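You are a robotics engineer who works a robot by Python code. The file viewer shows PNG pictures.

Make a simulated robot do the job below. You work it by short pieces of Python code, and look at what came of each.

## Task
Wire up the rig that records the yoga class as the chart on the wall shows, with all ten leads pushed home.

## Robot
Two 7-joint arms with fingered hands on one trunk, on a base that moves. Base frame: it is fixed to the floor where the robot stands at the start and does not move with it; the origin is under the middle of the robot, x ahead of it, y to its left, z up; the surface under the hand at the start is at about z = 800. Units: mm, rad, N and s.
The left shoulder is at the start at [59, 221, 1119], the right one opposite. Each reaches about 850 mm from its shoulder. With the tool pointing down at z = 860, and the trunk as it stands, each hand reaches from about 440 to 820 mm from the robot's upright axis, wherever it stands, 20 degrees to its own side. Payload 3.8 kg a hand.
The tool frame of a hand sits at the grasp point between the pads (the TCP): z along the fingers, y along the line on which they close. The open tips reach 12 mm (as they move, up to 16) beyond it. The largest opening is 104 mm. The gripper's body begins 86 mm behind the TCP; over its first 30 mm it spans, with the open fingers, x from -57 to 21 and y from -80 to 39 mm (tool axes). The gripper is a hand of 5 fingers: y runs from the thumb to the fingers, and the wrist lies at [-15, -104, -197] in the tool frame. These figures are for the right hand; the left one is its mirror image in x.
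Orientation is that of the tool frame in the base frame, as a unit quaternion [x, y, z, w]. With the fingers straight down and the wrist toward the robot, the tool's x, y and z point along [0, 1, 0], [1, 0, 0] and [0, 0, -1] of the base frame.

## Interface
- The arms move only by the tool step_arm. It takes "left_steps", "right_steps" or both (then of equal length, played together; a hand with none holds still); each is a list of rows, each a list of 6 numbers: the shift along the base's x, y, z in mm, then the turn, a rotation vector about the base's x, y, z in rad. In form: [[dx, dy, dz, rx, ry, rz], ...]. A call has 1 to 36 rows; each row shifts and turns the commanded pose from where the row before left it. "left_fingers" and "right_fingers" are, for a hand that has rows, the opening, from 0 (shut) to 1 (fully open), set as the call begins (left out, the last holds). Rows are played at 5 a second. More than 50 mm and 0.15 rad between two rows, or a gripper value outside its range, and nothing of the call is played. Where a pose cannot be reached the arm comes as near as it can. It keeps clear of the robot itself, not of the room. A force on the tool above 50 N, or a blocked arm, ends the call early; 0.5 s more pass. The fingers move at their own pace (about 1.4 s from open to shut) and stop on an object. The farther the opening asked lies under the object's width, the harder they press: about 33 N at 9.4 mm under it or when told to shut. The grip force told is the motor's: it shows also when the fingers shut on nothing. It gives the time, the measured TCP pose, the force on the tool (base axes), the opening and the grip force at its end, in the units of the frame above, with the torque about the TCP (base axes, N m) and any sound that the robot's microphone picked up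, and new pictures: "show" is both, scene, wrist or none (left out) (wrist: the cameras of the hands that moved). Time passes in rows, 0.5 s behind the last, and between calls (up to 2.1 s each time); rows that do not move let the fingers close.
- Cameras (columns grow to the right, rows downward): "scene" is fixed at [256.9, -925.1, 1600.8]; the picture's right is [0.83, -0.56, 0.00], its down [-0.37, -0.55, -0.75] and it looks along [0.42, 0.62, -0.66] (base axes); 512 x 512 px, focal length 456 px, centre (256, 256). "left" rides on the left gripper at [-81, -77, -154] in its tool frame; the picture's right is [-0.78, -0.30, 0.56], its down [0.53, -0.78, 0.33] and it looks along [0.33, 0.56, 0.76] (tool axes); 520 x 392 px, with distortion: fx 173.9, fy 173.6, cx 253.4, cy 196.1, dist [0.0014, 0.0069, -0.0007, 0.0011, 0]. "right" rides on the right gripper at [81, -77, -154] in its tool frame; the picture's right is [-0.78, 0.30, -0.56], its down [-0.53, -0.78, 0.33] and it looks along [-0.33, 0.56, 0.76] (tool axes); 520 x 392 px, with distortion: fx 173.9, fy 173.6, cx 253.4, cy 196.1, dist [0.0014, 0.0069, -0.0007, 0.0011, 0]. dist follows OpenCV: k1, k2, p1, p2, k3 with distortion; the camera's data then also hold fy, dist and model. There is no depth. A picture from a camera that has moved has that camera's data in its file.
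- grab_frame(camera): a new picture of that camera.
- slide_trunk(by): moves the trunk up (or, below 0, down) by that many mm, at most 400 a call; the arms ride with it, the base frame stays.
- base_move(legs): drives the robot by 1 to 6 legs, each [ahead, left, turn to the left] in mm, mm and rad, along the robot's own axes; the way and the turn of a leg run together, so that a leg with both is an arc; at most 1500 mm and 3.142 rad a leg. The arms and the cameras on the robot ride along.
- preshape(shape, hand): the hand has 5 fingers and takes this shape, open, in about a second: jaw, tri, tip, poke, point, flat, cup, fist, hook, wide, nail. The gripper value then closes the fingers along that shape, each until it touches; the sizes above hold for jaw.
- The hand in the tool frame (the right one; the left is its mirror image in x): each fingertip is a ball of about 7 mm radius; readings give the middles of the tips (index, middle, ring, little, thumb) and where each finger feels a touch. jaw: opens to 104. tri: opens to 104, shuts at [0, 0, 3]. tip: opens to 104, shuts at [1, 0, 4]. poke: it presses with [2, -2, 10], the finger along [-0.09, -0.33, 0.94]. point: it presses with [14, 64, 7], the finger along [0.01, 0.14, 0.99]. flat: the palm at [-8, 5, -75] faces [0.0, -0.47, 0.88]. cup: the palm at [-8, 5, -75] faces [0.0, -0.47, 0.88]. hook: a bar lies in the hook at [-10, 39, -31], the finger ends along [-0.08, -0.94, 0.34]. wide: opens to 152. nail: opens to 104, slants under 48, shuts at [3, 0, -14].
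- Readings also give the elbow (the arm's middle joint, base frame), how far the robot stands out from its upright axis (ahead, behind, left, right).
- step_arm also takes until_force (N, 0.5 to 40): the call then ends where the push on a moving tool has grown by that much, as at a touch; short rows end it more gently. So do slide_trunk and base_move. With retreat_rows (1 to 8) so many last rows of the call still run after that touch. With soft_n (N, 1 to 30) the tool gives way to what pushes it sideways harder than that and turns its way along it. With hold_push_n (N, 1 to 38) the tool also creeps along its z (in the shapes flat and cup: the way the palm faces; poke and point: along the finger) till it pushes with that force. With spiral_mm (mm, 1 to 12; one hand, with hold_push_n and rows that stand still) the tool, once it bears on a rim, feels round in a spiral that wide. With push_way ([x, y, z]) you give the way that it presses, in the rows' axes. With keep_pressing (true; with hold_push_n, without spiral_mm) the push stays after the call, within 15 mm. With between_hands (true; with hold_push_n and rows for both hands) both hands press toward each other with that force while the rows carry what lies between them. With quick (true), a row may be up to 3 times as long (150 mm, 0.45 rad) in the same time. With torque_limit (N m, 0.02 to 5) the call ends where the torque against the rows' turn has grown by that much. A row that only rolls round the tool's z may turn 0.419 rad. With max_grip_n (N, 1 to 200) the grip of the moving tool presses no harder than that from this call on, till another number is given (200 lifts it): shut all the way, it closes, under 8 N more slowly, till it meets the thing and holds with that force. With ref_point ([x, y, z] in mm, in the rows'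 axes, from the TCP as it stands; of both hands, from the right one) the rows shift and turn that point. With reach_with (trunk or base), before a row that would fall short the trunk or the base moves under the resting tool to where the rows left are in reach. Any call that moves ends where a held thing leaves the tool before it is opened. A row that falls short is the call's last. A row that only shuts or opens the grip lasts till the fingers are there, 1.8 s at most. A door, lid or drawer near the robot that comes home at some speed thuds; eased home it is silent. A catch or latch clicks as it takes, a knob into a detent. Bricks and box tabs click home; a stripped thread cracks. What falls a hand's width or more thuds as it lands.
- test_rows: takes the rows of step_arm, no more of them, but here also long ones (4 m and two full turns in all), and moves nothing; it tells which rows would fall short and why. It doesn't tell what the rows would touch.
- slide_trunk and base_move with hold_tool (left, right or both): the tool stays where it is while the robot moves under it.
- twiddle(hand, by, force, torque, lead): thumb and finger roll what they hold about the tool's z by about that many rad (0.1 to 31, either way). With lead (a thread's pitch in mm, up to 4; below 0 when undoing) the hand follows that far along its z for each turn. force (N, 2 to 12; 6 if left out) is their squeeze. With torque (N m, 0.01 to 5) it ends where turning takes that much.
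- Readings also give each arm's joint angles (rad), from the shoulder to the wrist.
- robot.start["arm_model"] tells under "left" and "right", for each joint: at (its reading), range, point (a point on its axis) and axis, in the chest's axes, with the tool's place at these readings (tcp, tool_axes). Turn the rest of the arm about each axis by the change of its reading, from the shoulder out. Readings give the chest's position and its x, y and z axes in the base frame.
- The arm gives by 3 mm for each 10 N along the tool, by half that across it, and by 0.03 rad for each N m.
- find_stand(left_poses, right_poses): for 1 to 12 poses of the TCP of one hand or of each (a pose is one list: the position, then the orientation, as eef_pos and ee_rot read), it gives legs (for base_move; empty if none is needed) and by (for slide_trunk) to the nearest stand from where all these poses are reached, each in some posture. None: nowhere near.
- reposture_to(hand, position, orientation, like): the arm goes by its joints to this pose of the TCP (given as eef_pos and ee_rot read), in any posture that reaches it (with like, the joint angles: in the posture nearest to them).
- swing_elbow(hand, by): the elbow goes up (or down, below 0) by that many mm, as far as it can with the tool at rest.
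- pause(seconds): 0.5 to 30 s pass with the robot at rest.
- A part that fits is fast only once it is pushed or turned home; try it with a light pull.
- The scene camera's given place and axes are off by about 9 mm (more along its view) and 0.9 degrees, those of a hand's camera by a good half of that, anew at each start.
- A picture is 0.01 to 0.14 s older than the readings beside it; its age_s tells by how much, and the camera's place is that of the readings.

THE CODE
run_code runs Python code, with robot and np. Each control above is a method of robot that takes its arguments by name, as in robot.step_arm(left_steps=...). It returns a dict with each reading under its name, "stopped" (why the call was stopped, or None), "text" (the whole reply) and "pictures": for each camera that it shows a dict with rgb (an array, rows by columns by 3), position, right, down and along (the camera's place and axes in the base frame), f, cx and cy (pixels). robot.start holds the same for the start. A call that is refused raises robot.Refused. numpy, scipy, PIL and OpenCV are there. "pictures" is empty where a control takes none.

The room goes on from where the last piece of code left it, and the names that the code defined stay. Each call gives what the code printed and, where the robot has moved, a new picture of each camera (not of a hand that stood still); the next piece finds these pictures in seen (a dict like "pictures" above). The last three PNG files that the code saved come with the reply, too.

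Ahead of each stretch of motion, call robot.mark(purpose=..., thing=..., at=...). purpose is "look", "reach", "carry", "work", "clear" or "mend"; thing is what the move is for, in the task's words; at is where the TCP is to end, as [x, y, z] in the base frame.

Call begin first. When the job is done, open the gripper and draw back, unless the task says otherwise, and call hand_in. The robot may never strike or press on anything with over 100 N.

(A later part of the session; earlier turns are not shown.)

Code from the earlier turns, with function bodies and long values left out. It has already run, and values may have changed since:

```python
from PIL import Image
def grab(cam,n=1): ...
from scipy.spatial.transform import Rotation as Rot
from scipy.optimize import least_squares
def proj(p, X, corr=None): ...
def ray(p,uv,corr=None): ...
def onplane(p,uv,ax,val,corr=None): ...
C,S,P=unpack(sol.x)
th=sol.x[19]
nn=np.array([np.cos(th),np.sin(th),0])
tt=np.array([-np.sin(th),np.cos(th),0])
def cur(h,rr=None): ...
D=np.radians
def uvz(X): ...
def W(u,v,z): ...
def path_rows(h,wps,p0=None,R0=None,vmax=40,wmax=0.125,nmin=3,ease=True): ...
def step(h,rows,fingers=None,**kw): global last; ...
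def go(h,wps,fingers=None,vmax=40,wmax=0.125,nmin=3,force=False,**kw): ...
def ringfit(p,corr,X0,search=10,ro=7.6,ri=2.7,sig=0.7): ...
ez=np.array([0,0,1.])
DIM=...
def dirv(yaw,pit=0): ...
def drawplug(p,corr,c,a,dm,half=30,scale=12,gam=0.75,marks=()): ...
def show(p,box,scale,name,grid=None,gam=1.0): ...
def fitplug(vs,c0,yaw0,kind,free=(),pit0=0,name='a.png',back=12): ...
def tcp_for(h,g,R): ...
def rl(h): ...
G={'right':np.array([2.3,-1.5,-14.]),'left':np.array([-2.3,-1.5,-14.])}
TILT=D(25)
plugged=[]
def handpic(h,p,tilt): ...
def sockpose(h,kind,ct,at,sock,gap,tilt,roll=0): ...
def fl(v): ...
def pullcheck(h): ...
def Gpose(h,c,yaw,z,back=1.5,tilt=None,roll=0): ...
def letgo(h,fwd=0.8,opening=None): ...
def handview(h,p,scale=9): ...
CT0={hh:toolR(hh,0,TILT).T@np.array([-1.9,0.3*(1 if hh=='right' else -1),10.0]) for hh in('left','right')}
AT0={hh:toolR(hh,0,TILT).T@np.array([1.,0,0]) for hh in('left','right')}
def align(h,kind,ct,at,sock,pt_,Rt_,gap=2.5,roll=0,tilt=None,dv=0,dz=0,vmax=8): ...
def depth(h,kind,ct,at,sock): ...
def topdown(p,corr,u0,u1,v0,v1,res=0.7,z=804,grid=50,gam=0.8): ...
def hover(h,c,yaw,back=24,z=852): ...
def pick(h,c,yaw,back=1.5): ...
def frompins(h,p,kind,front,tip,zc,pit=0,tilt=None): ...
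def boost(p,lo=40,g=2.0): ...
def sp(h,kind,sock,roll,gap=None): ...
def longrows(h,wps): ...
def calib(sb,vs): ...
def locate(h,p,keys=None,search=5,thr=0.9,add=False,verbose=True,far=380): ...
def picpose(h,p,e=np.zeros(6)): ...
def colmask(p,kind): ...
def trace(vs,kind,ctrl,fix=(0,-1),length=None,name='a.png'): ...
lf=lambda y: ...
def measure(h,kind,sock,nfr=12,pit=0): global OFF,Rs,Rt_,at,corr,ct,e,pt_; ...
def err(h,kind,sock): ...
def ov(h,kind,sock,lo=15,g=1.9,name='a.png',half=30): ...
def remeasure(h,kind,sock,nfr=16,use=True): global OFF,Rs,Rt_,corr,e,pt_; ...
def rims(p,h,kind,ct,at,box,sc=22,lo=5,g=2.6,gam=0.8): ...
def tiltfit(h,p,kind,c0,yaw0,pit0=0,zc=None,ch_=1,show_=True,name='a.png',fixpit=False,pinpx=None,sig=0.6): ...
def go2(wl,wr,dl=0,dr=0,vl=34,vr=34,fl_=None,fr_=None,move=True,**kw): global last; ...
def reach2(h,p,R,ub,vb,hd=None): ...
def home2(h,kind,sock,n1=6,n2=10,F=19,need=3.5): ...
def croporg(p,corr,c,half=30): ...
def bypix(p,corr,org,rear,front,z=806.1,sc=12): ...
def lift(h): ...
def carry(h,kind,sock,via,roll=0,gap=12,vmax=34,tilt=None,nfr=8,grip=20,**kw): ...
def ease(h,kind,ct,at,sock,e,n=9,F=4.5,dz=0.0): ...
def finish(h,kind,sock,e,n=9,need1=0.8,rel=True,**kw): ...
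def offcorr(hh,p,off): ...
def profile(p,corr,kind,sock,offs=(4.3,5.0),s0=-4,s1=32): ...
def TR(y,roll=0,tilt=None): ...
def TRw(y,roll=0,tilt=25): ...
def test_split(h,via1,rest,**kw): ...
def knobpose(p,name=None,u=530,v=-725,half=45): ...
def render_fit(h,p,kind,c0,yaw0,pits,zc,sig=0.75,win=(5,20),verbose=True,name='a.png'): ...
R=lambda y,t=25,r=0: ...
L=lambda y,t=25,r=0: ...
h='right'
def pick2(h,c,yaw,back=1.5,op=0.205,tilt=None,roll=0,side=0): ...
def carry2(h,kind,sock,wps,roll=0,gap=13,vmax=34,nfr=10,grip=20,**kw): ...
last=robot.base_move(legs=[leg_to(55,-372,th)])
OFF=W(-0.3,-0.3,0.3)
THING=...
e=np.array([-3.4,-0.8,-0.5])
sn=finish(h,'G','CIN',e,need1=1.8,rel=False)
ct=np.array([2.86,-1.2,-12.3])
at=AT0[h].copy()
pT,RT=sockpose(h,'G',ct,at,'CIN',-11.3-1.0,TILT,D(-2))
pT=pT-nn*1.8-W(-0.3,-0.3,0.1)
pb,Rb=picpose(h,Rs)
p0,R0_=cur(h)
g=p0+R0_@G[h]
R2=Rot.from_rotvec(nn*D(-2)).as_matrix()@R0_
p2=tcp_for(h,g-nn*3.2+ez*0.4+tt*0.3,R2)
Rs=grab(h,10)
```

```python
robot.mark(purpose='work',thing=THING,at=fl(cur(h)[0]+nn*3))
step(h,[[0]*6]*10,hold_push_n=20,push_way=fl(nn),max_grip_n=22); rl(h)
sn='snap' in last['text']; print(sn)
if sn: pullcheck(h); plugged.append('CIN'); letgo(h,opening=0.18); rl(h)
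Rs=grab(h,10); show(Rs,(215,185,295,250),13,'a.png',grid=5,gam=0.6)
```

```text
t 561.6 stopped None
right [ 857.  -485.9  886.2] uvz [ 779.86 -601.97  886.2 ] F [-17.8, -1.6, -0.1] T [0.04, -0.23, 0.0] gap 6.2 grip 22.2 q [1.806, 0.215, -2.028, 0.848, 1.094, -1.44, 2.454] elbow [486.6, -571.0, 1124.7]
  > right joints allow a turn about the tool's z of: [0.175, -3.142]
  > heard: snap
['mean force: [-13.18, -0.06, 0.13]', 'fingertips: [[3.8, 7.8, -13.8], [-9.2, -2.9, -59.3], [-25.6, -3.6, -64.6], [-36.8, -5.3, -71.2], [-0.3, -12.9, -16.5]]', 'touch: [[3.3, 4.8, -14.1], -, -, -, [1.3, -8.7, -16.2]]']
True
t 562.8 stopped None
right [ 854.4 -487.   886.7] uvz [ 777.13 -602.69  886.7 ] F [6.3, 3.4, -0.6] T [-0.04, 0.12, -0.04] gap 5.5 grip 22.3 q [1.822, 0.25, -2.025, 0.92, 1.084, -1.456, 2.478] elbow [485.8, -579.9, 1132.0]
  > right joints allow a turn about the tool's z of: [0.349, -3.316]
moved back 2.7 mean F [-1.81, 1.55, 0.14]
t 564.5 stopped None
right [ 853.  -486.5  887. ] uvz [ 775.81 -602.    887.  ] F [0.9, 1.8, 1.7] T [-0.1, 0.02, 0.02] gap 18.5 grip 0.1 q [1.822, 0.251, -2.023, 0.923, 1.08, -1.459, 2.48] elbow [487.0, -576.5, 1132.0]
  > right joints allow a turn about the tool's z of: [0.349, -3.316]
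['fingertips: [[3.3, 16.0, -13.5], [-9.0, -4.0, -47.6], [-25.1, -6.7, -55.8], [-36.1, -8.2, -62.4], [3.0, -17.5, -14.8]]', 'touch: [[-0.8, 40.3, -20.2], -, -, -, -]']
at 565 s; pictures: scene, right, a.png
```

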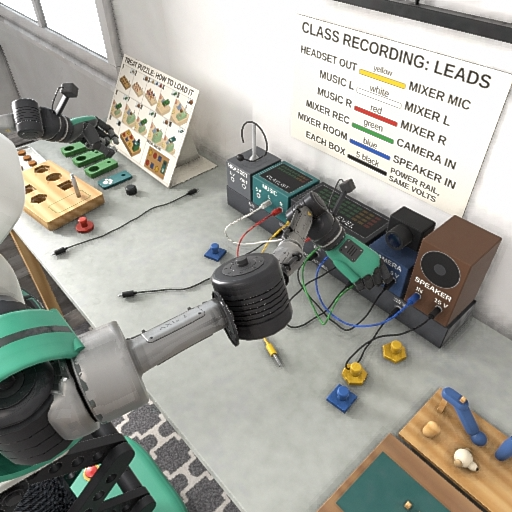

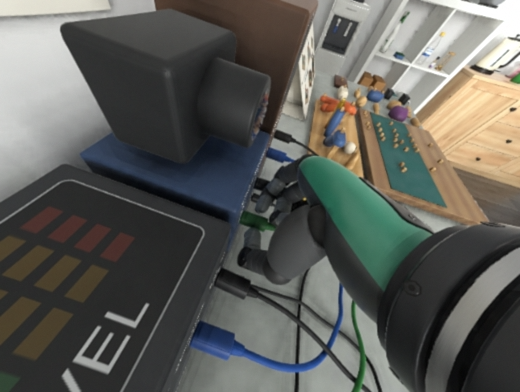

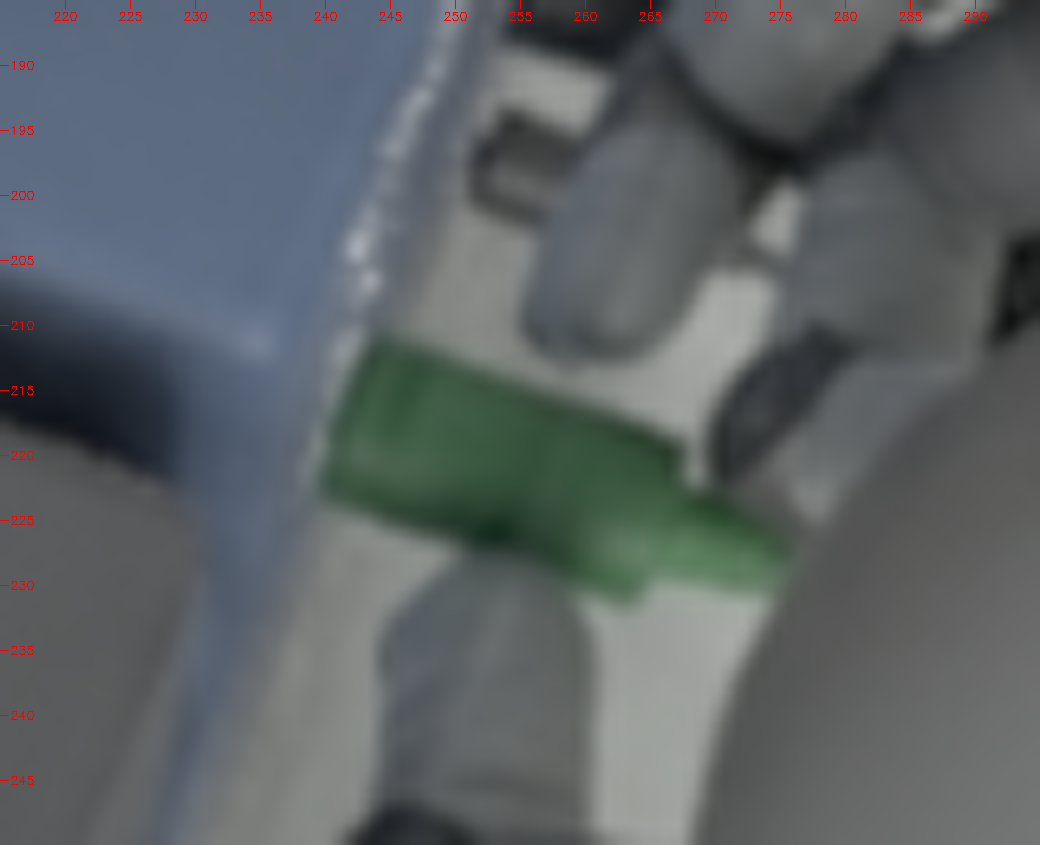

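```python
Sc=grab('scene',10)
c1,y1,_,_=fitplug([(Sc,C['scene'])],W(746,26,806.1),th+D(0),'K',back=3,name='b.png')
pr,Rr=cur('right')
wr=[(pr-nn*2+ez*9+tt*1,Rr),(pr-nn*16+ez*28,Rr),(pr-nn*70+ez*75,Rr),(W(610,-740,1000),R(35,30)),(W(540,-880,1000),R(65,32))]
pH,RH=hover('left',c1,y1,24,852)
wl=[(W(630,12,960),L(-14,32)),(W(700,22,885),L(np.degrees(y1-th))),(pH,RH)]
robot.mark(purpose='clear',thing=THING,at=fl(wr[-1][0]))
step('right',path_rows('right',wr[:2],vmax=12))
h='left'; THING='black lead (music 5 V)'; OFFR=OFF.copy(); OFF=W(0,-1.5,-0.6)
robot.mark(purpose='reach',thing=THING,at=fl(Gpose(h,c1,y1,808)[0]))
r=go2(wl,wr[2:],vl=26,vr=32)
if r:
    Lp=grab(h,16)
    c1,y1,_,_=fitplug([(Lp,C[h])],c1,y1,'K',back=-3)
    Sc=grab('scene',12); show(Sc,(270,215,450,365),6,'c.png',gam=0.75)
```

```text
plug K uvz [746.46  23.6  806.1 ] yaw rel -1.7 pit 0.0 {'L': 24.0, 'D': 12.2, 'pl': 9.5, 'pd': 5.5} rms 0.34
t 566.4 stopped None
right [ 836.5 -488.2  913.7] uvz [ 759.24 -601.36  913.7 ] F [0.6, -0.4, -0.3] T [0.0, 0.01, 0.03] gap 19.5 grip 0.1 q [1.888, 0.328, -2.002, 1.079, 1.08, -1.529, 2.51] elbow [485.5, -602.6, 1149.8]
  > right joints allow a turn about the tool's z of: [0.698, -2.094]
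15 every row is in reach
t 570.0 stopped None
left [713.9 128.6 837.3] uvz [724.9   26.57 837.3 ] F [-0.2, 0.0, -0.7] T [-0.02, -0.05, 0.02] gap 25.1 grip 0.1 q [1.452, 0.833, -1.475, 1.29, -2.503, 1.396, -0.852] elbow [313.8, 88.0, 1063.8]
right [ 659.7 -795.  1001.1] uvz [ 540.91 -880.14 1001.1 ] F [-0.2, 1.1, -0.6] T [0.04, 0.0, -0.01] gap 19.5 grip 0.0 q [2.417, 1.829, -2.016, 1.723, 1.663, -1.005, 0.508] elbow [202.3, -865.1, 1082.0]
  > left joints allow a turn about the tool's z of: [2.618, -1.047]
  > right joints allow a turn about the tool's z of: [2.443, -1.222]
plug K uvz [747.06  26.22 806.1 ] yaw rel 2.7 pit 0.0 {'L': 24.0, 'D': 12.2, 'pl': 9.5, 'pd': 5.5} rms 0.46
at 570 s; pictures: scene, right, left, b.png, a.png, c.png
```

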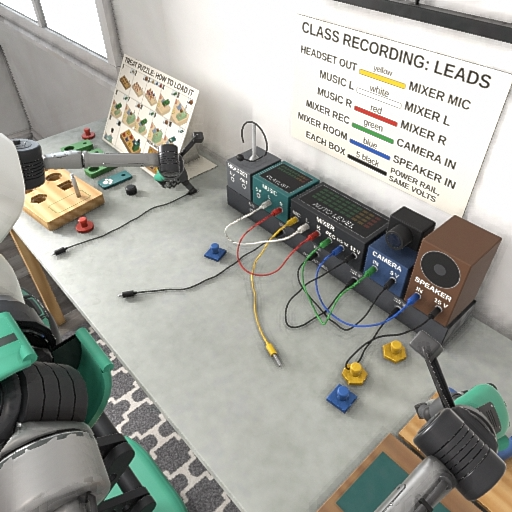

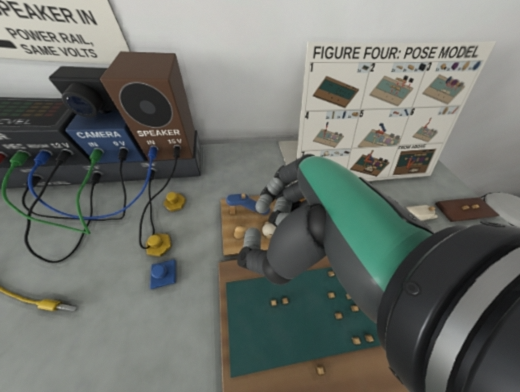

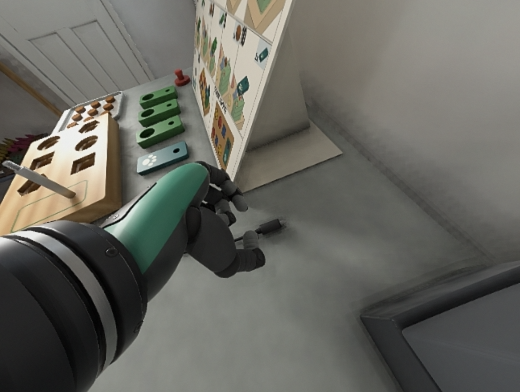

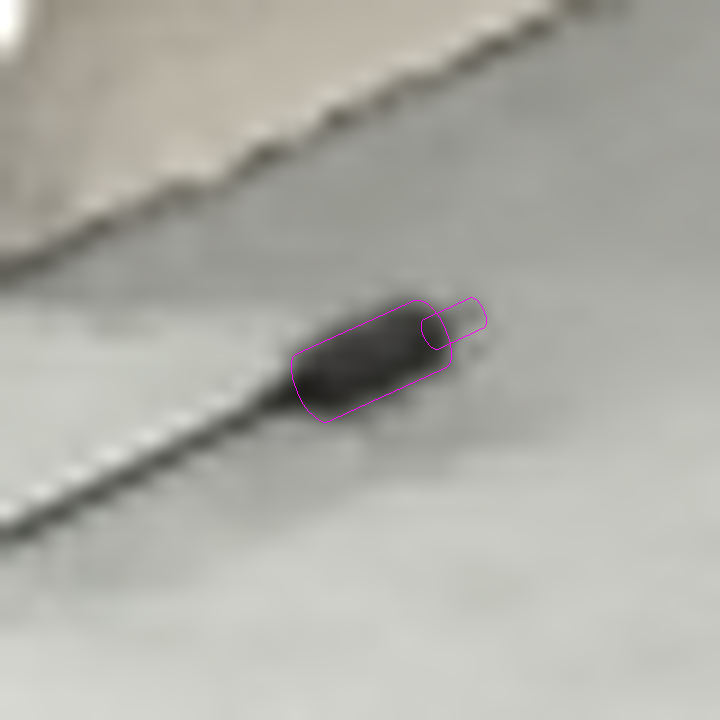

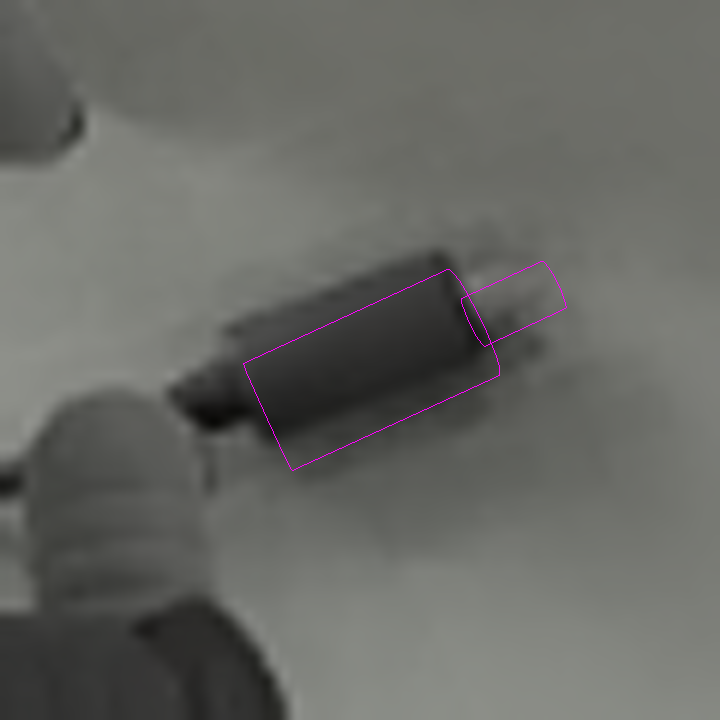

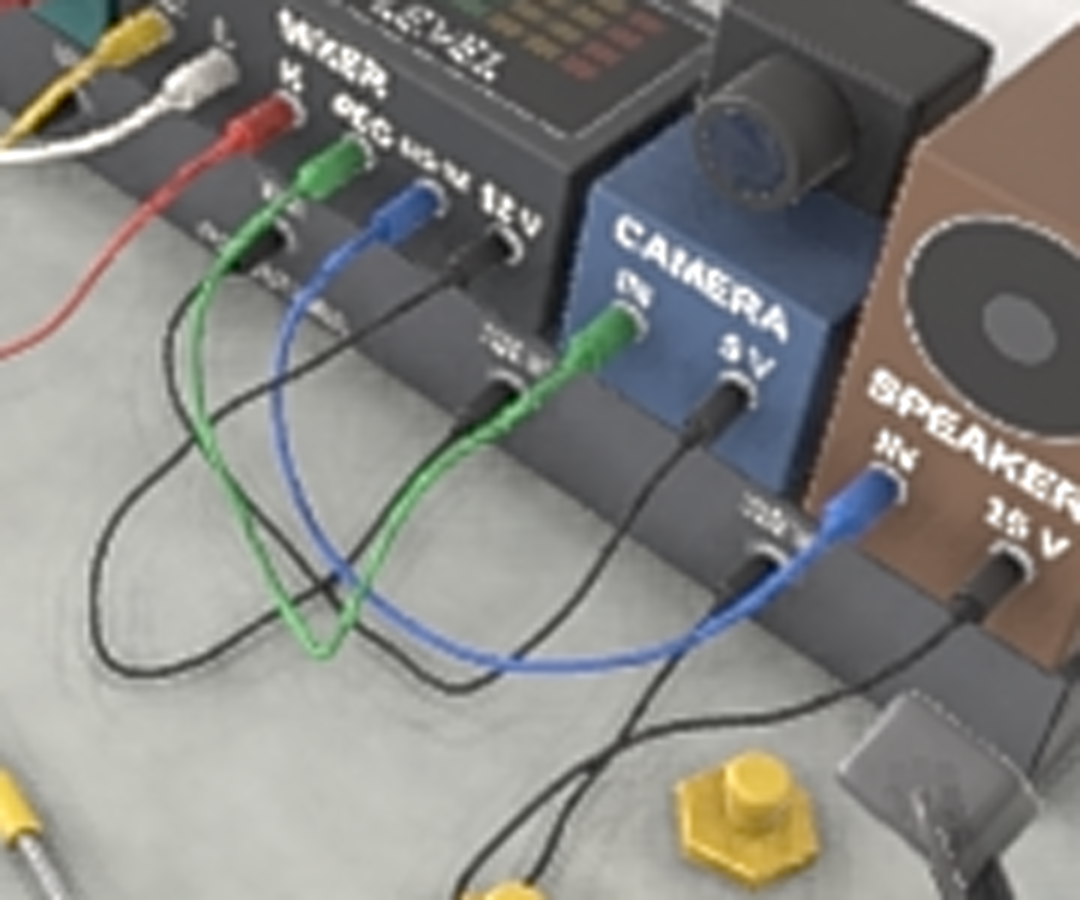

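```python
org=croporg(Lp,C[h],c1)
c1b,y1b=bypix(Lp,C[h],org,(248,385),(465,302))
Image.fromarray(drawplug(Lp,C[h],c1b,dirv(y1b),DIM['K'],30,12)).save('b.png')
for px in [(243,192),(342,154)]: print(uvz(onplane(Lp,px,2,801,C[h])))
for px in [(171,187),(216,166)]: print('scene',uvz(onplane(Sc,px,2,801,C['scene'])))
for px in [(243,165),(270,85),(293,5)]:
    o_,d_=ray(Lp,px,C[h]); print(px,uvz(o_+d_*(97-o_@tt)/(d_@tt)).round(0))
via1=[(W(742,18,860),-4,25,0),(W(738,-60,920),-20,28,-3),(W(735,-160,965),-25,31,-8),(W(722,-200,925),-12,28,-12),(W(728,-200,850),0,25,-12)]
w1=[(p,L(y,t,r)) for p,y,t,r in via1]
pT,RT=sockpose(h,'K',CT0[h],AT0[h],'P1',13,TILT,D(-12)); print(uvz(pT))
pk=Gpose(h,c1b,y1b,808)
print(robot.test_rows(left_steps=longrows(h,[pk]+w1+[(pT,RT),sp(h,'K','P1',-12,-13)]))['text'][:500])
def tractrix(h,pk,wps,n_,Lc,sock):
    rows=path_rows(h,wps,p0=pk[0],R0=pk[1],vmax=34); p,Rr=pk[0].copy(),pk[1].copy(); n_=n_.copy()
    for i,r_ in enumerate(rows):
        p=p+r_[:3]; Rr=Rot.from_rotvec(r_[3:]).as_matrix()@Rr; rear=p+Rr@(CT0[h]-AT0[h]*12)
        d=rear-n_; hl=np.sqrt(Lc**2-d[2]**2); dh=np.linalg.norm(d[:2])
        if dh>hl: n_[:2]+=d[:2]/dh*(dh-hl)
        if i%2==0 or i==len(rows)-1: print(i,uvz(rear).round(0),'other',uvz(n_).round(0),'slack',round(Lc-np.linalg.norm(rear-n_)))
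    print('final slack',Lc-np.linalg.norm(S[sock]-nn*25-n_))
tractrix(h,pk,w1+[(pT,RT)],W(350,40,806),387,'P1')
```

```text
bypix [746.79  29.52 806.1 ] len 24.8 yaw -1.2
[729.9  101.16 801.  ]
[895.04  99.06 801.  ]
scene [717.68  97.58 801.  ]
scene [895.28  99.3  801.  ]
(243, 165) [743.  97. 859.]
(270, 85) [788.  97. 938.]
(293, 5) [809.  97. 981.]
[ 755.81 -199.05  822.61]
every row is in reach
left fingertips at the last pose, as now bent (base frame): [[795.0, -65.0, 831.0], [774.0, -86.0, 862.0], [757.0, -91.0, 863.0], [743.0, -94.0, 864.0], [800.0, -104.0, 841.0]]
0 [735.  30. 819.] other [350.  40. 806.] slack 2
2 [729.  19. 871.] other [350.  40. 806.] slack 2
4 [726. -24. 913.] other [360.  39. 806.] slack 0
6 [725. -81. 947.] other [382.  32. 806.] slack 0
8 [ 724. -140.  974.] other [413.  18. 806.] slack 0
10 [ 711. -191.  949.] other [420.  14. 806.] slack 4
12 [ 711. -197.  888.] other [420.  14. 806.] slack 18
14 [ 732. -197.  842.] other [420.  14. 806.] slack 8
15 [ 743. -197.  835.] other [420.  14. 806.] slack 0
final slack -17.8830715638519
at 570 s; pictures: scene, b.png
```

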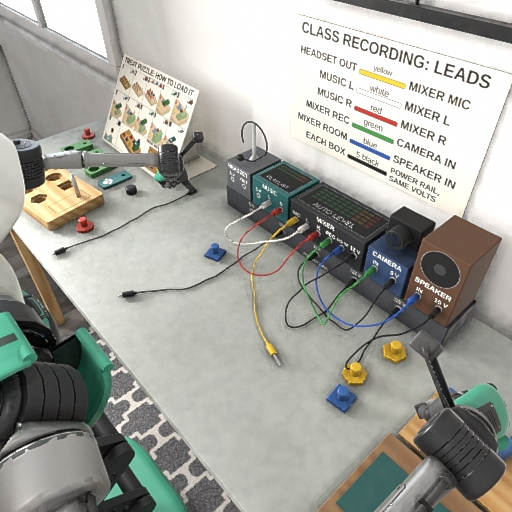

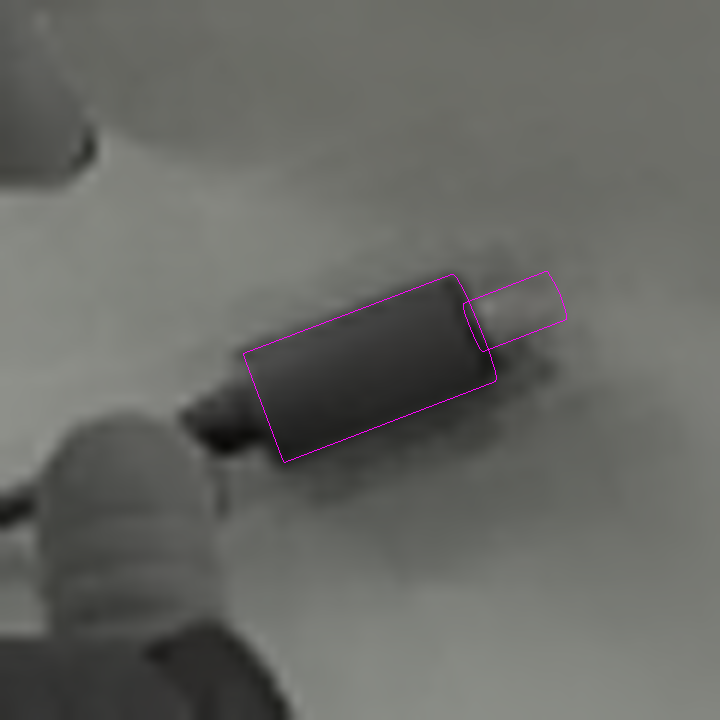

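```python
via1=[(W(742,20,862),-4,25,0),(W(738,-65,935),-20,30,-3),(W(733,-165,992),-26,36,-8),(W(728,-212,982),-22,35,-12),(W(716,-202,905),-6,27,-12),(W(728,-200,845),0,25,-12)]
w1=[(p,L(y,t,r)) for p,y,t,r in via1]
tractrix(h,pk,w1+[(pT,RT)],W(350,40,806),387,'P1')
t=robot.test_rows(left_steps=longrows(h,[pk]+w1+[(pT,RT)]))['text']; print(t[:100])
if 'every row is in reach' in t:
    ok=pick(h,c1b,y1b,1.7); print(ok)
    Lp=grab(h,12); Image.fromarray(handview(h,boost(Lp,10,1.5))).save('c.png')
    if ok: ok=carry2(h,'K','P1',w1,roll=D(-12),wmax=0.14,vmax=32,nfr=24)
```

```text
0 [735.  31. 819.] other [350.  40. 806.] slack 2
2 [729.  21. 872.] other [350.  40. 806.] slack 2
4 [727. -17. 917.] other [360.  39. 806.] slack 0
6 [724. -72. 955.] other [382.  33. 806.] slack 0
8 [ 722. -126.  993.] other [415.  18. 806.] slack 0
10 [ 716. -192.  998.] other [441.   2. 806.] slack 0
12 [ 707. -202.  954.] other [441.   2. 806.] slack 21
14 [ 706. -198.  885.] other [441.   2. 806.] slack 46
16 [ 732. -197.  841.] other [441.   2. 806.] slack 33
17 [ 743. -197.  835.] other [441.   2. 806.] slack 25
final slack 6.634080031294502
every row is in reach
left fingertips at the last pose, as now bent (base frame): [[770.0, -68.0, 83
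5 every row is in reach
t 571.5 stopped None
left [737.2 135.2 797.5] uvz [748.9   29.82 797.5 ] F [1.0, -0.3, -0.2] T [0.0, 0.01, -0.02] gap 25.1 grip 0.0 q [1.412, 0.702, -1.487, 1.049, -2.51, 1.283, -0.873] elbow [334.8, 59.8, 1046.6]
  > left joints allow a turn about the tool's z of: [1.047, -0.698]
t 572.8 stopped None
left [736.9 135.9 793.5] uvz [748.7   30.55 793.5 ] F [-0.9, -0.3, 3.0] T [0.03, 0.01, 0.01] gap 25.5 grip 0.1 q [1.407, 0.696, -1.489, 1.038, -2.512, 1.274, -0.871] elbow [339.4, 59.5, 1045.3]
  > left joints allow a turn about the tool's z of: [1.047, -0.698]
['mean force: [-0.04, -0.11, 1.07]', 'fingertips: [[-2.5, 19.8, -14.1], [8.6, -4.2, -47.2], [25.1, -7.3, -54.7], [37.1, -8.1, -62.5], [-2.4, -19.8, -15.4]]', 'touch: [[3.1, 18.0, -7.8], -, -, -, [1.7, -23.1, -8.3]]']
G [744.9   29.16 807.18]
t 574.3 stopped None
left [736.7 135.6 793. ] uvz [748.46  30.28 793.  ] F [0.4, -0.1, 3.3] T [0.02, 0.01, 0.03] gap 8.9 grip 4.9 q [1.407, 0.696, -1.489, 1.038, -2.512, 1.274, -0.871] elbow [339.4, 59.5, 1045.3]
  > left joints allow a turn about the tool's z of: [1.047, -0.698]
['mean force: [0.0, -0.18, 2.96]', 'fingertips: [[-3.9, 10.1, -13.9], [8.5, -4.4, -50.4], [24.7, -6.7, -59.1], [36.5, -8.2, -66.1], [-2.9, -14.1, -15.9]]', 'touch: [[-2.2, 7.5, -12.6], -, -, -, [-1.2, -9.1, -14.5]]']
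G [744.66  28.89 806.68]
True
t 575.4 stopped None
left [736.9 135.8 811.5] uvz [748.69  30.45 811.5 ] F [-0.8, 0.5, 0.3] T [-0.02, 0.0, 0.0] gap 7.3 grip 5.2 q [1.433, 0.721, -1.48, 1.082, -2.499, 1.309, -0.887] elbow [334.6, 66.5, 1051.7]
  > left joints allow a turn about the tool's z of: [2.618, -0.698]
['fingertips: [[-4.0, 10.0, -12.3], [8.7, -3.0, -58.6], [25.1, -4.9, -64.4], [37.1, -6.0, -70.0], [-1.9, -13.3, -14.7]]', 'touch: [[-4.5, 4.8, -13.3], -, -, -, [-2.3, -7.4, -14.3]]']
18 every row is in reach
t 579.4 stopped None
left [776.  -87.6 824.8] uvz [ 755.87 -196.23  824.8 ] F [-0.5, -0.9, 0.2] T [-0.01, 0.0, 0.01] gap 6.0 grip 9.1 q [1.468, 0.347, -1.436, 1.025, -2.393, 1.499, -0.653] elbow [395.1, -24.2, 1051.1]
  > left joints allow a turn about the tool's z of: [1.222, -0.524]
['fingertips: [[-3.0, 9.5, -12.1], [8.6, -2.8, -58.7], [24.8, -4.3, -65.7], [36.6, -5.5, -70.7], [-3.0, -13.2, -14.5]]', 'touch: [[-3.1, 4.9, -12.7], -, -, -, [-3.1, -7.7, -13.8]]']
locate [] true - reading (uvz) [-0.36 -1.33 -0.73] res None
no rings, old OFF
in hand (level frame) [-1.57 -0.51 12.2 ] rel G [ 2.27  0.99 -1.46] yaw -3.1 rms 0.54
tip - socket (u,v,z) [-13.83  -0.92   0.98] axis yaw,pitch [-2.77  0.34]
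at 579 s; pictures: scene, left, c.png, a.png
```

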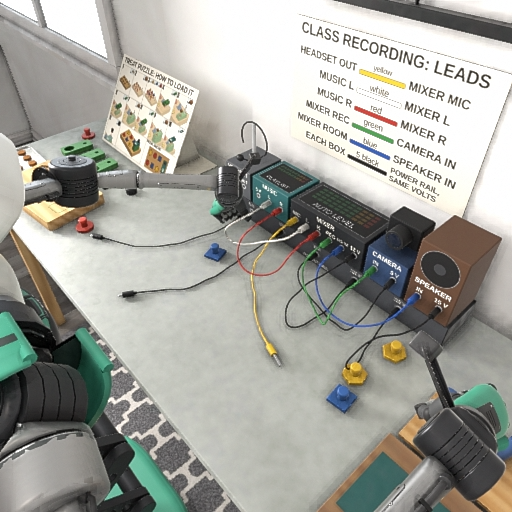

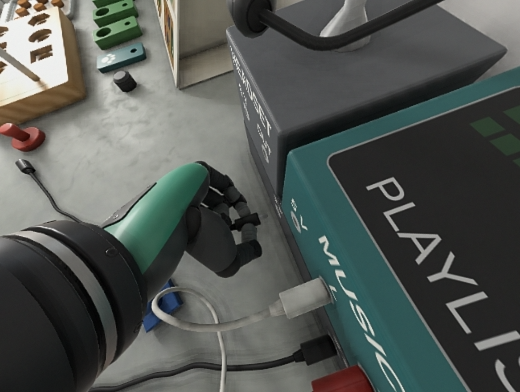

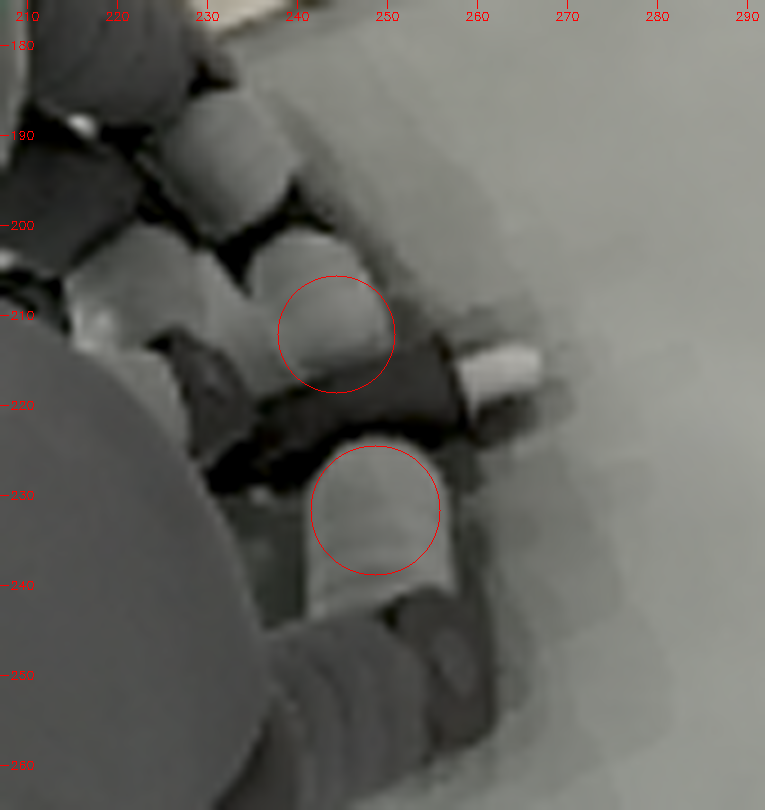

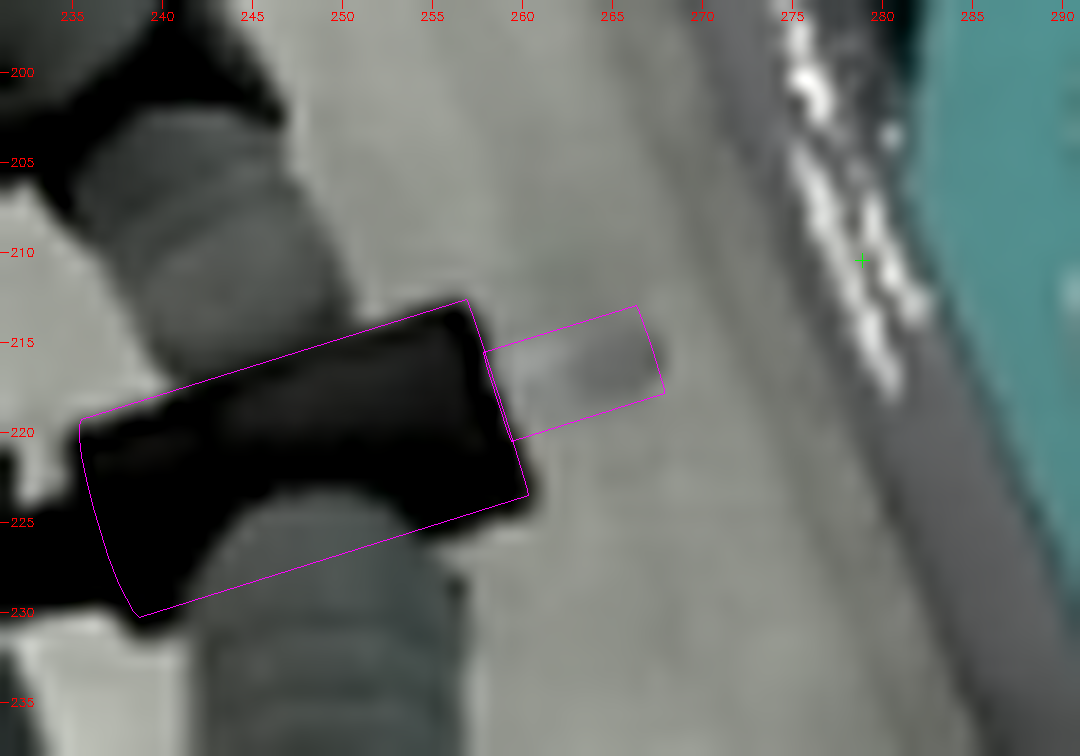

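```python
Rs=grab(h,36)
for k in ['P1','M5','HOUT','H5']:
    f=ringfit(Rs,C[h],S[k],5); print(k,None if f is None else (np.round(f[0],2),round(f[1],3),np.round(f[2],2)), proj(Rs,S[k],C[h]).round(2))
corr,p1,R1_=locate(h,Rs,thr=0.75); pb,Rb=picpose(h,Rs); print('OFF',uvz(p1-pb),uvz(pb))
q,Rl=handpic(h,Rs,TILT); cl=Rl@ct; al=Rl@at
o=render_fit(h,Rs,'K',cl[:2],np.arctan2(al[1],al[0]),[-6,-3,0,4,8,12],12.2,name='b.png')
show(boost(Rs,10,1.7),(230,190,310,240),13,'c.png',grid=5,gam=0.7)
```

```text
P1 (array([277.93, 210.8 ]), np.float64(0.855), array([ 3.92, -8.73])) [[279.44 211.86]]
M5 (array([295.59, 221.75]), np.float64(0.897), array([ 2.53, -5.28])) [[298.06 223.56]]
HOUT (array([265.12, 153.66]), np.float64(0.719), array([ 5.67, -5.48])) [[267.27 155.23]]
H5 (array([246.47, 111.75]), np.float64(0.795), array([ 8.26, -5.49])) [[248.4  113.21]]
locate ['M5'] true - reading (uvz) [ 0.68 -3.   -0.84] res 0.02
OFF [ 1.04 -1.67 -0.12] [ 755.52 -197.56  824.07]
-6 cost 9145 x,y [-1.85 -1.09] yaw 1.6 dr 0.67
-3 cost 8454 x,y [-1.55 -0.99] yaw -0.6 dr 0.64
0 cost 7993 x,y [-1.33 -1.09] yaw -1.6 dr 0.62
4 cost 7635 x,y [-1.58 -1.02] yaw -4.0 dr 0.59
8 cost 9917 x,y [-1.61 -1.28] yaw -4.8 dr 0.6
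12 cost 15332 x,y [-1.46 -1.19] yaw -7.3 dr 0.47
at 579 s; pictures: b.png, c.png
```

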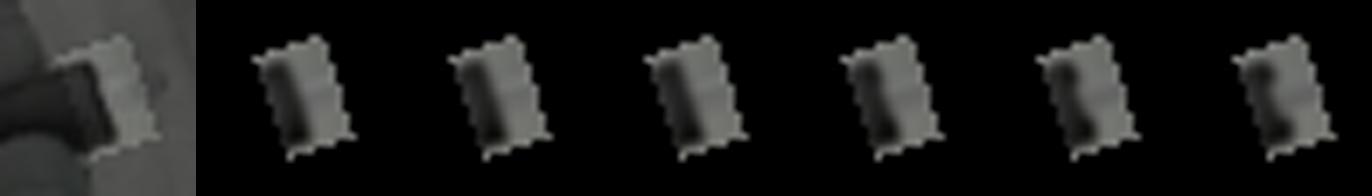

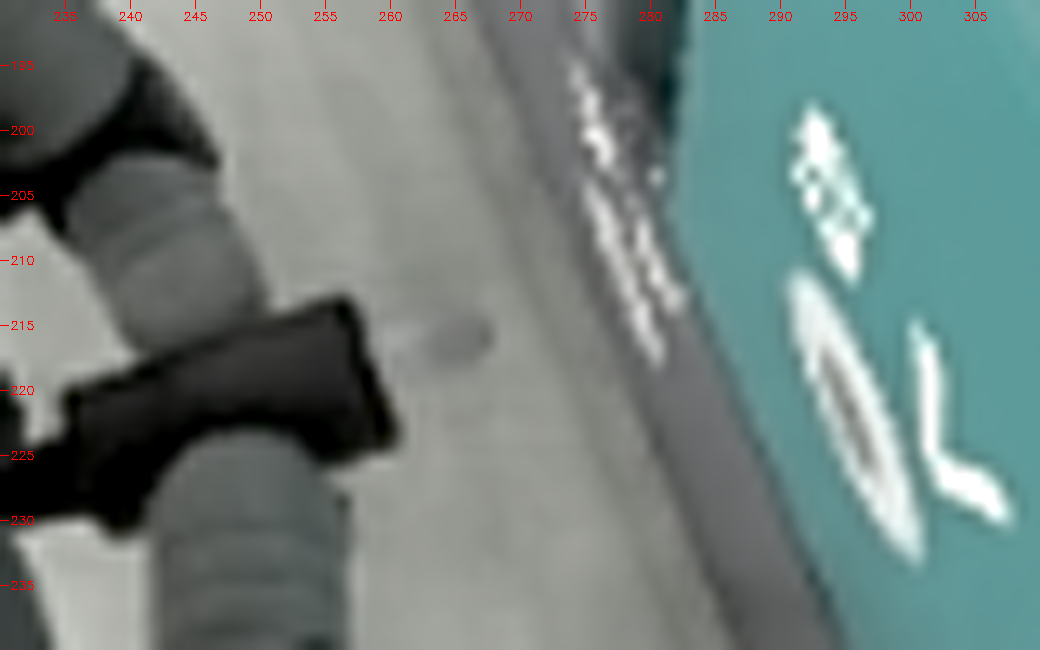

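```python
def locate2(h,p,keys,thr=0.7):
    o={}
    for k in keys:
        try: f=ringfit(p,C[h],S[k],5)
        except Exception: f=None
        if f is not None and f[1]>thr: o[k]=f[0]
    ks=list(o); XS=np.array([S[k] for k in ks]); UV=np.array([o[k] for k in ks])
    s_=least_squares(lambda e:np.r_[((proj(p,XS,C[h]+e)-UV)/0.3).ravel(),e/[1.6,1.6,1.6,.002,.002,.002]],np.zeros(6),x_scale=[1,1,1,.003,.003,.003],loss='soft_l1',f_scale=2)
    pt,Rt=picpose(h,p,s_.x); pb,Rb=picpose(h,p); print(ks,'OFF',uvz(pt-pb),'res',(s_.fun[:-6]*.3).round(2)); return pt,Rt,pt-pb
pt_,Rt_,OFF=locate2(h,Rs,['P1','M5','HOUT','H5'])
ct,at=frompins(h,Rs,'K',(258.7,218.4),(267.7,215.7),12.2,pit=D(1.0))
e=err(h,'K','P1')
align(h,'K',ct,at,'P1',pt_,Rt_,gap=4.0,roll=D(-12)); rl(h)
remeasure(h,'K','P1',30,use=False); depth(h,'K',ct,at,'P1')
```

```text
['P1', 'M5', 'HOUT', 'H5'] OFF [ 1.17 -1.54 -0.75] res [-0.03 -0.05  0.01  0.04  0.03  0.01  0.02  0.01]
pin length 10.0 centre [-1.62 -0.74 12.21] yaw -4.4
tip - socket (u,v,z) [-12.73  -1.57   1.33] axis yaw,pitch [-3.84  1.55]
t 580.7 stopped None
left [784.5 -87.2 824.4] uvz [ 764.34 -197.03  824.4 ] F [-0.6, 0.5, 0.0] T [-0.03, 0.0, 0.01] gap 6.1 grip 8.9 q [1.484, 0.255, -1.431, 0.859, -2.379, 1.508, -0.665] elbow [405.7, -53.1, 1052.5]
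  > left joints allow a turn about the tool's z of: [1.396, -0.349]
['fingertips: [[-3.0, 9.5, -12.1], [8.6, -2.8, -58.7], [24.8, -4.3, -65.7], [36.6, -5.5, -70.7], [-3.0, -13.2, -14.5]]', 'touch: [[-2.6, 4.4, -13.1], -, -, -, [-2.6, -8.0, -13.8]]']
locate [] true - reading (uvz) [ 0.91  0.56 -1.72] res None
tip - socket (u,v,z) [-2.78  0.83 -0.5 ] axis yaw,pitch [0.06 0.27]
tip by readings [-4.88  1.79  1.99]
at 581 s; pictures: scene, left, a.png
```

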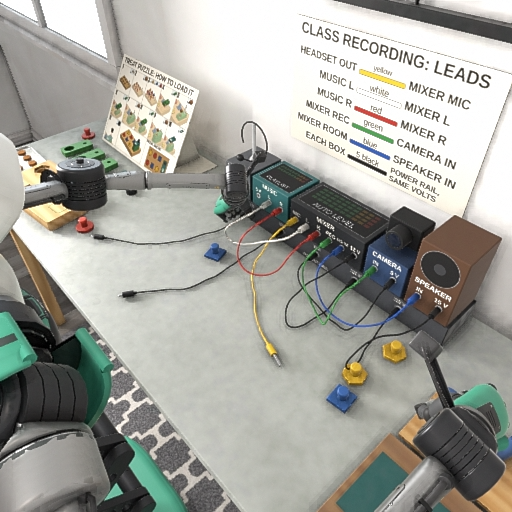

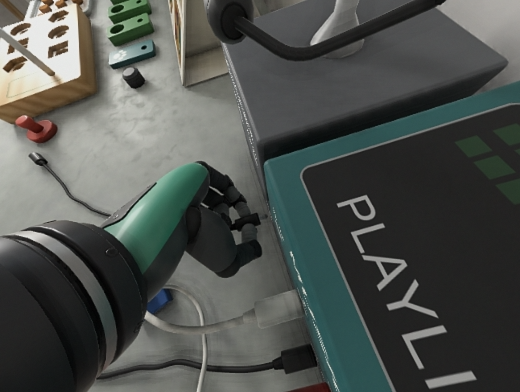

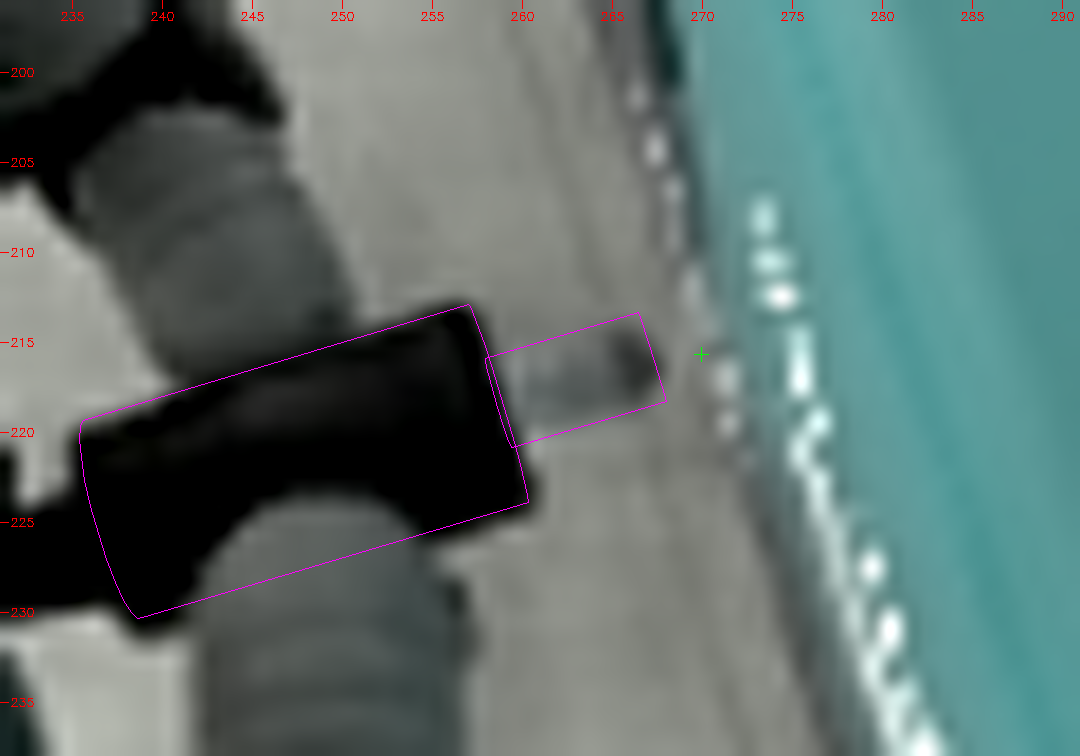

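```python
e=np.array([-3.3,0.1,0.3]); sn=finish(h,'K','P1',e,need1=1.0); print(sn,plugged)
```

```text
t 582.8 stopped None
left [791.1 -86.  823.1] uvz [ 771.05 -196.77  823.1 ] F [-2.6, -0.6, -0.3] T [-0.03, -0.02, 0.03] gap 6.6 grip 10.7 q [1.489, 0.229, -1.431, 0.806, -2.377, 1.491, -0.684] elbow [407.2, -59.2, 1053.7]
  > left joints allow a turn about the tool's z of: [3.316, -0.349]
['mean force: [-1.5, 0.1, -0.07]', 'fingertips: [[-4.1, 8.7, -12.9], [8.6, -2.8, -58.7], [24.7, -4.5, -65.5], [36.7, -5.8, -70.3], [-2.0, -13.2, -15.2]]', 'touch: [[-4.2, 5.0, -13.2], -, -, -, [-2.3, -7.9, -14.6]]']
tip by readings [1.82 2.05 0.69]
t 584.2 stopped None
left [794.4 -86.2 823.3] uvz [ 774.29 -197.44  823.3 ] F [-7.7, -0.5, -0.2] T [-0.02, -0.11, 0.02] gap 6.1 grip 12.4 q [1.492, 0.208, -1.431, 0.766, -2.375, 1.477, -0.698] elbow [409.7, -65.2, 1051.7]
  > left joints allow a turn about the tool's z of: [3.142, -0.175]
['mean force: [-5.07, -0.04, -0.18]', 'fingertips: [[-2.9, 9.0, -12.7], [8.6, -2.8, -58.7], [25.1, -4.3, -65.5], [36.2, -6.3, -71.3], [-2.0, -13.2, -15.2]]', 'touch: [[-1.3, 4.8, -12.2], -, -, -, [-1.5, -7.7, -13.9]]']
tip by readings [5.06 1.39 0.89]
t 586.7 stopped None
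left [802.5 -84.  823.9] uvz [ 782.62 -196.4   823.9 ] F [-17.7, -0.9, 0.0] T [0.04, -0.16, 0.1] gap 6.9 grip 20.0 q [1.503, 0.15, -1.431, 0.653, -2.37, 1.442, -0.738] elbow [413.2, -80.7, 1057.8]
  > left joints allow a turn about the tool's z of: [3.142, -0.175]
  > heard: snap
['mean force: [-12.46, -1.26, -0.49]', 'fingertips: [[-3.4, 10.3, -13.4], [8.6, -2.8, -58.7], [25.1, -4.3, -65.5], [36.2, -6.3, -71.3], [0.2, -11.9, -16.0]]', 'touch: [[-3.6, 5.3, -10.3], -, -, -, [-2.1, -6.6, -13.3]]']
tip by readings [13.39  2.49  1.49]
snap True
t 588.1 stopped None
left [798.6 -84.6 822.1] uvz [ 778.67 -196.45  822.1 ] F [4.3, 1.4, 1.2] T [0.0, 0.07, -0.05] gap 5.5 grip 20.1 q [1.497, 0.194, -1.433, 0.737, -2.372, 1.466, -0.71] elbow [409.1, -68.4, 1056.1]
  > left joints allow a turn about the tool's z of: [3.142, -0.175]
moved back 3.9 mean F [0.13, 0.38, 0.51]
t 589.8 stopped None
left [796.4 -84.7 823.6] uvz [ 776.48 -196.24  823.6 ] F [0.4, -0.1, -0.3] T [-0.01, -0.03, 0.0] gap 25.6 grip 0.1 q [1.497, 0.195, -1.435, 0.738, -2.372, 1.468, -0.709] elbow [413.7, -69.7, 1056.1]
  > left joints allow a turn about the tool's z of: [3.142, -0.175]
True ['P3', 'P2', 'MR', 'XMIC', 'XL', 'XR', 'P5', 'S15', 'SIN', 'ML', 'C5', 'P4', 'XREC', 'XROOM', 'X12', 'CIN', 'P1']
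at 590 s; pictures: scene, left
```

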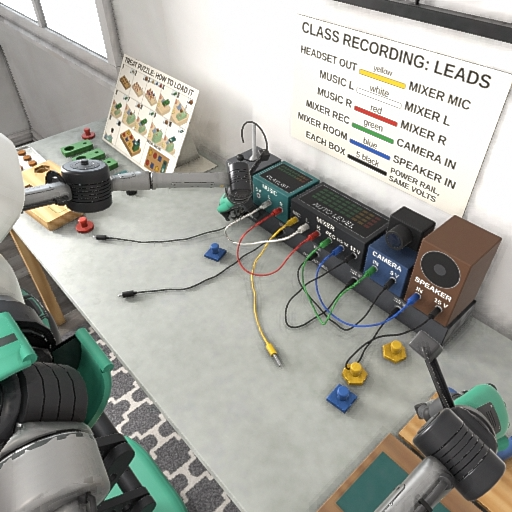

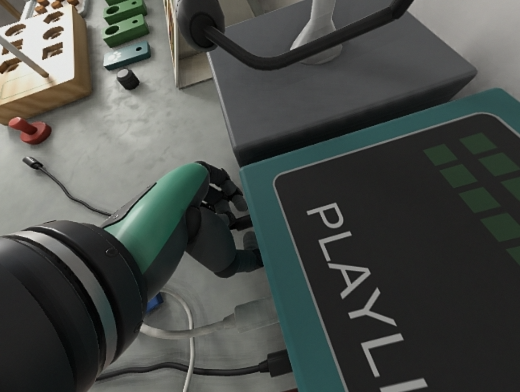

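```python
Sc=grab('scene',12)
Image.fromarray(topdown(Sc,C['scene'],330,800,200,-340,res=0.5,z=804,grid=50,gam=0.8)).save('a.png')
c0=onplane(Sc,(101,237),2,806.1,C['scene']); print(uvz(c0))
c1,y1,_,_=fitplug([(Sc,C['scene'])],c0,th+D(-205),'K',back=3,name='b.png')
pl,Rl_=cur(h)
pH,RH=hover(h,c1,y1,22,850)
w1=[(pl-nn*16+ez*16,Rl_),(W(705,-180,895),L(-20,26,-8))]
w2=[(W(620,-120,945),L(-75,26,-2)),(W(520,-50,935),L(-145)),(W(472,-12,880),L(np.degrees(y1-th)+10)),(pH,RH)]
via1=[(W(452,-5,868),-203,25,0),(W(490,-40,935),-170,25,0),(W(555,-95,970),-115,25,-3),(W(630,-160,965),-58,25,-10),(W(700,-215,918),-12,25,-17)]
w3=[(p,L(y,t,r)) for p,y,t,r in via1]
pT,RT=sockpose(h,'K',CT0[h],AT0[h],'M5',13,TILT,D(-18)); print(uvz(pT))
print(robot.test_rows(left_steps=longrows(h,w1+w2+[Gpose(h,c1,y1,807)]+w3+[(pT,RT),sp(h,'K','M5',-18,-13)]))['text'][:700])
```

```text
[440.68  19.43 806.1 ]
plug K uvz [440.    14.98 806.1 ] yaw rel -225.9 pit 0.0 {'L': 24.0, 'D': 12.2, 'pl': 9.5, 'pd': 5.5} rms 0.37
[ 755.78 -228.45  888.61]
left hand would fall short: row 4, 5, 6, 7, 8, 9, 10 (row 4: joint 7 at its end (1 is at the shoulder); short by 67.0 mm and 0.663 rad; another posture of the arm reaches the last pose; with reach_with the robot looks for a place from which the rows are in reach)
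left fingertips at the last pose, as now bent (base frame): [[800.0, -94.0, 894.0], [779.0, -112.0, 927.0], [760.0, -117.0, 928.0], [748.0, -119.0, 930.0], [805.0, -132.0, 908.0]]
at 590 s; pictures: scene, a.png, b.png
```

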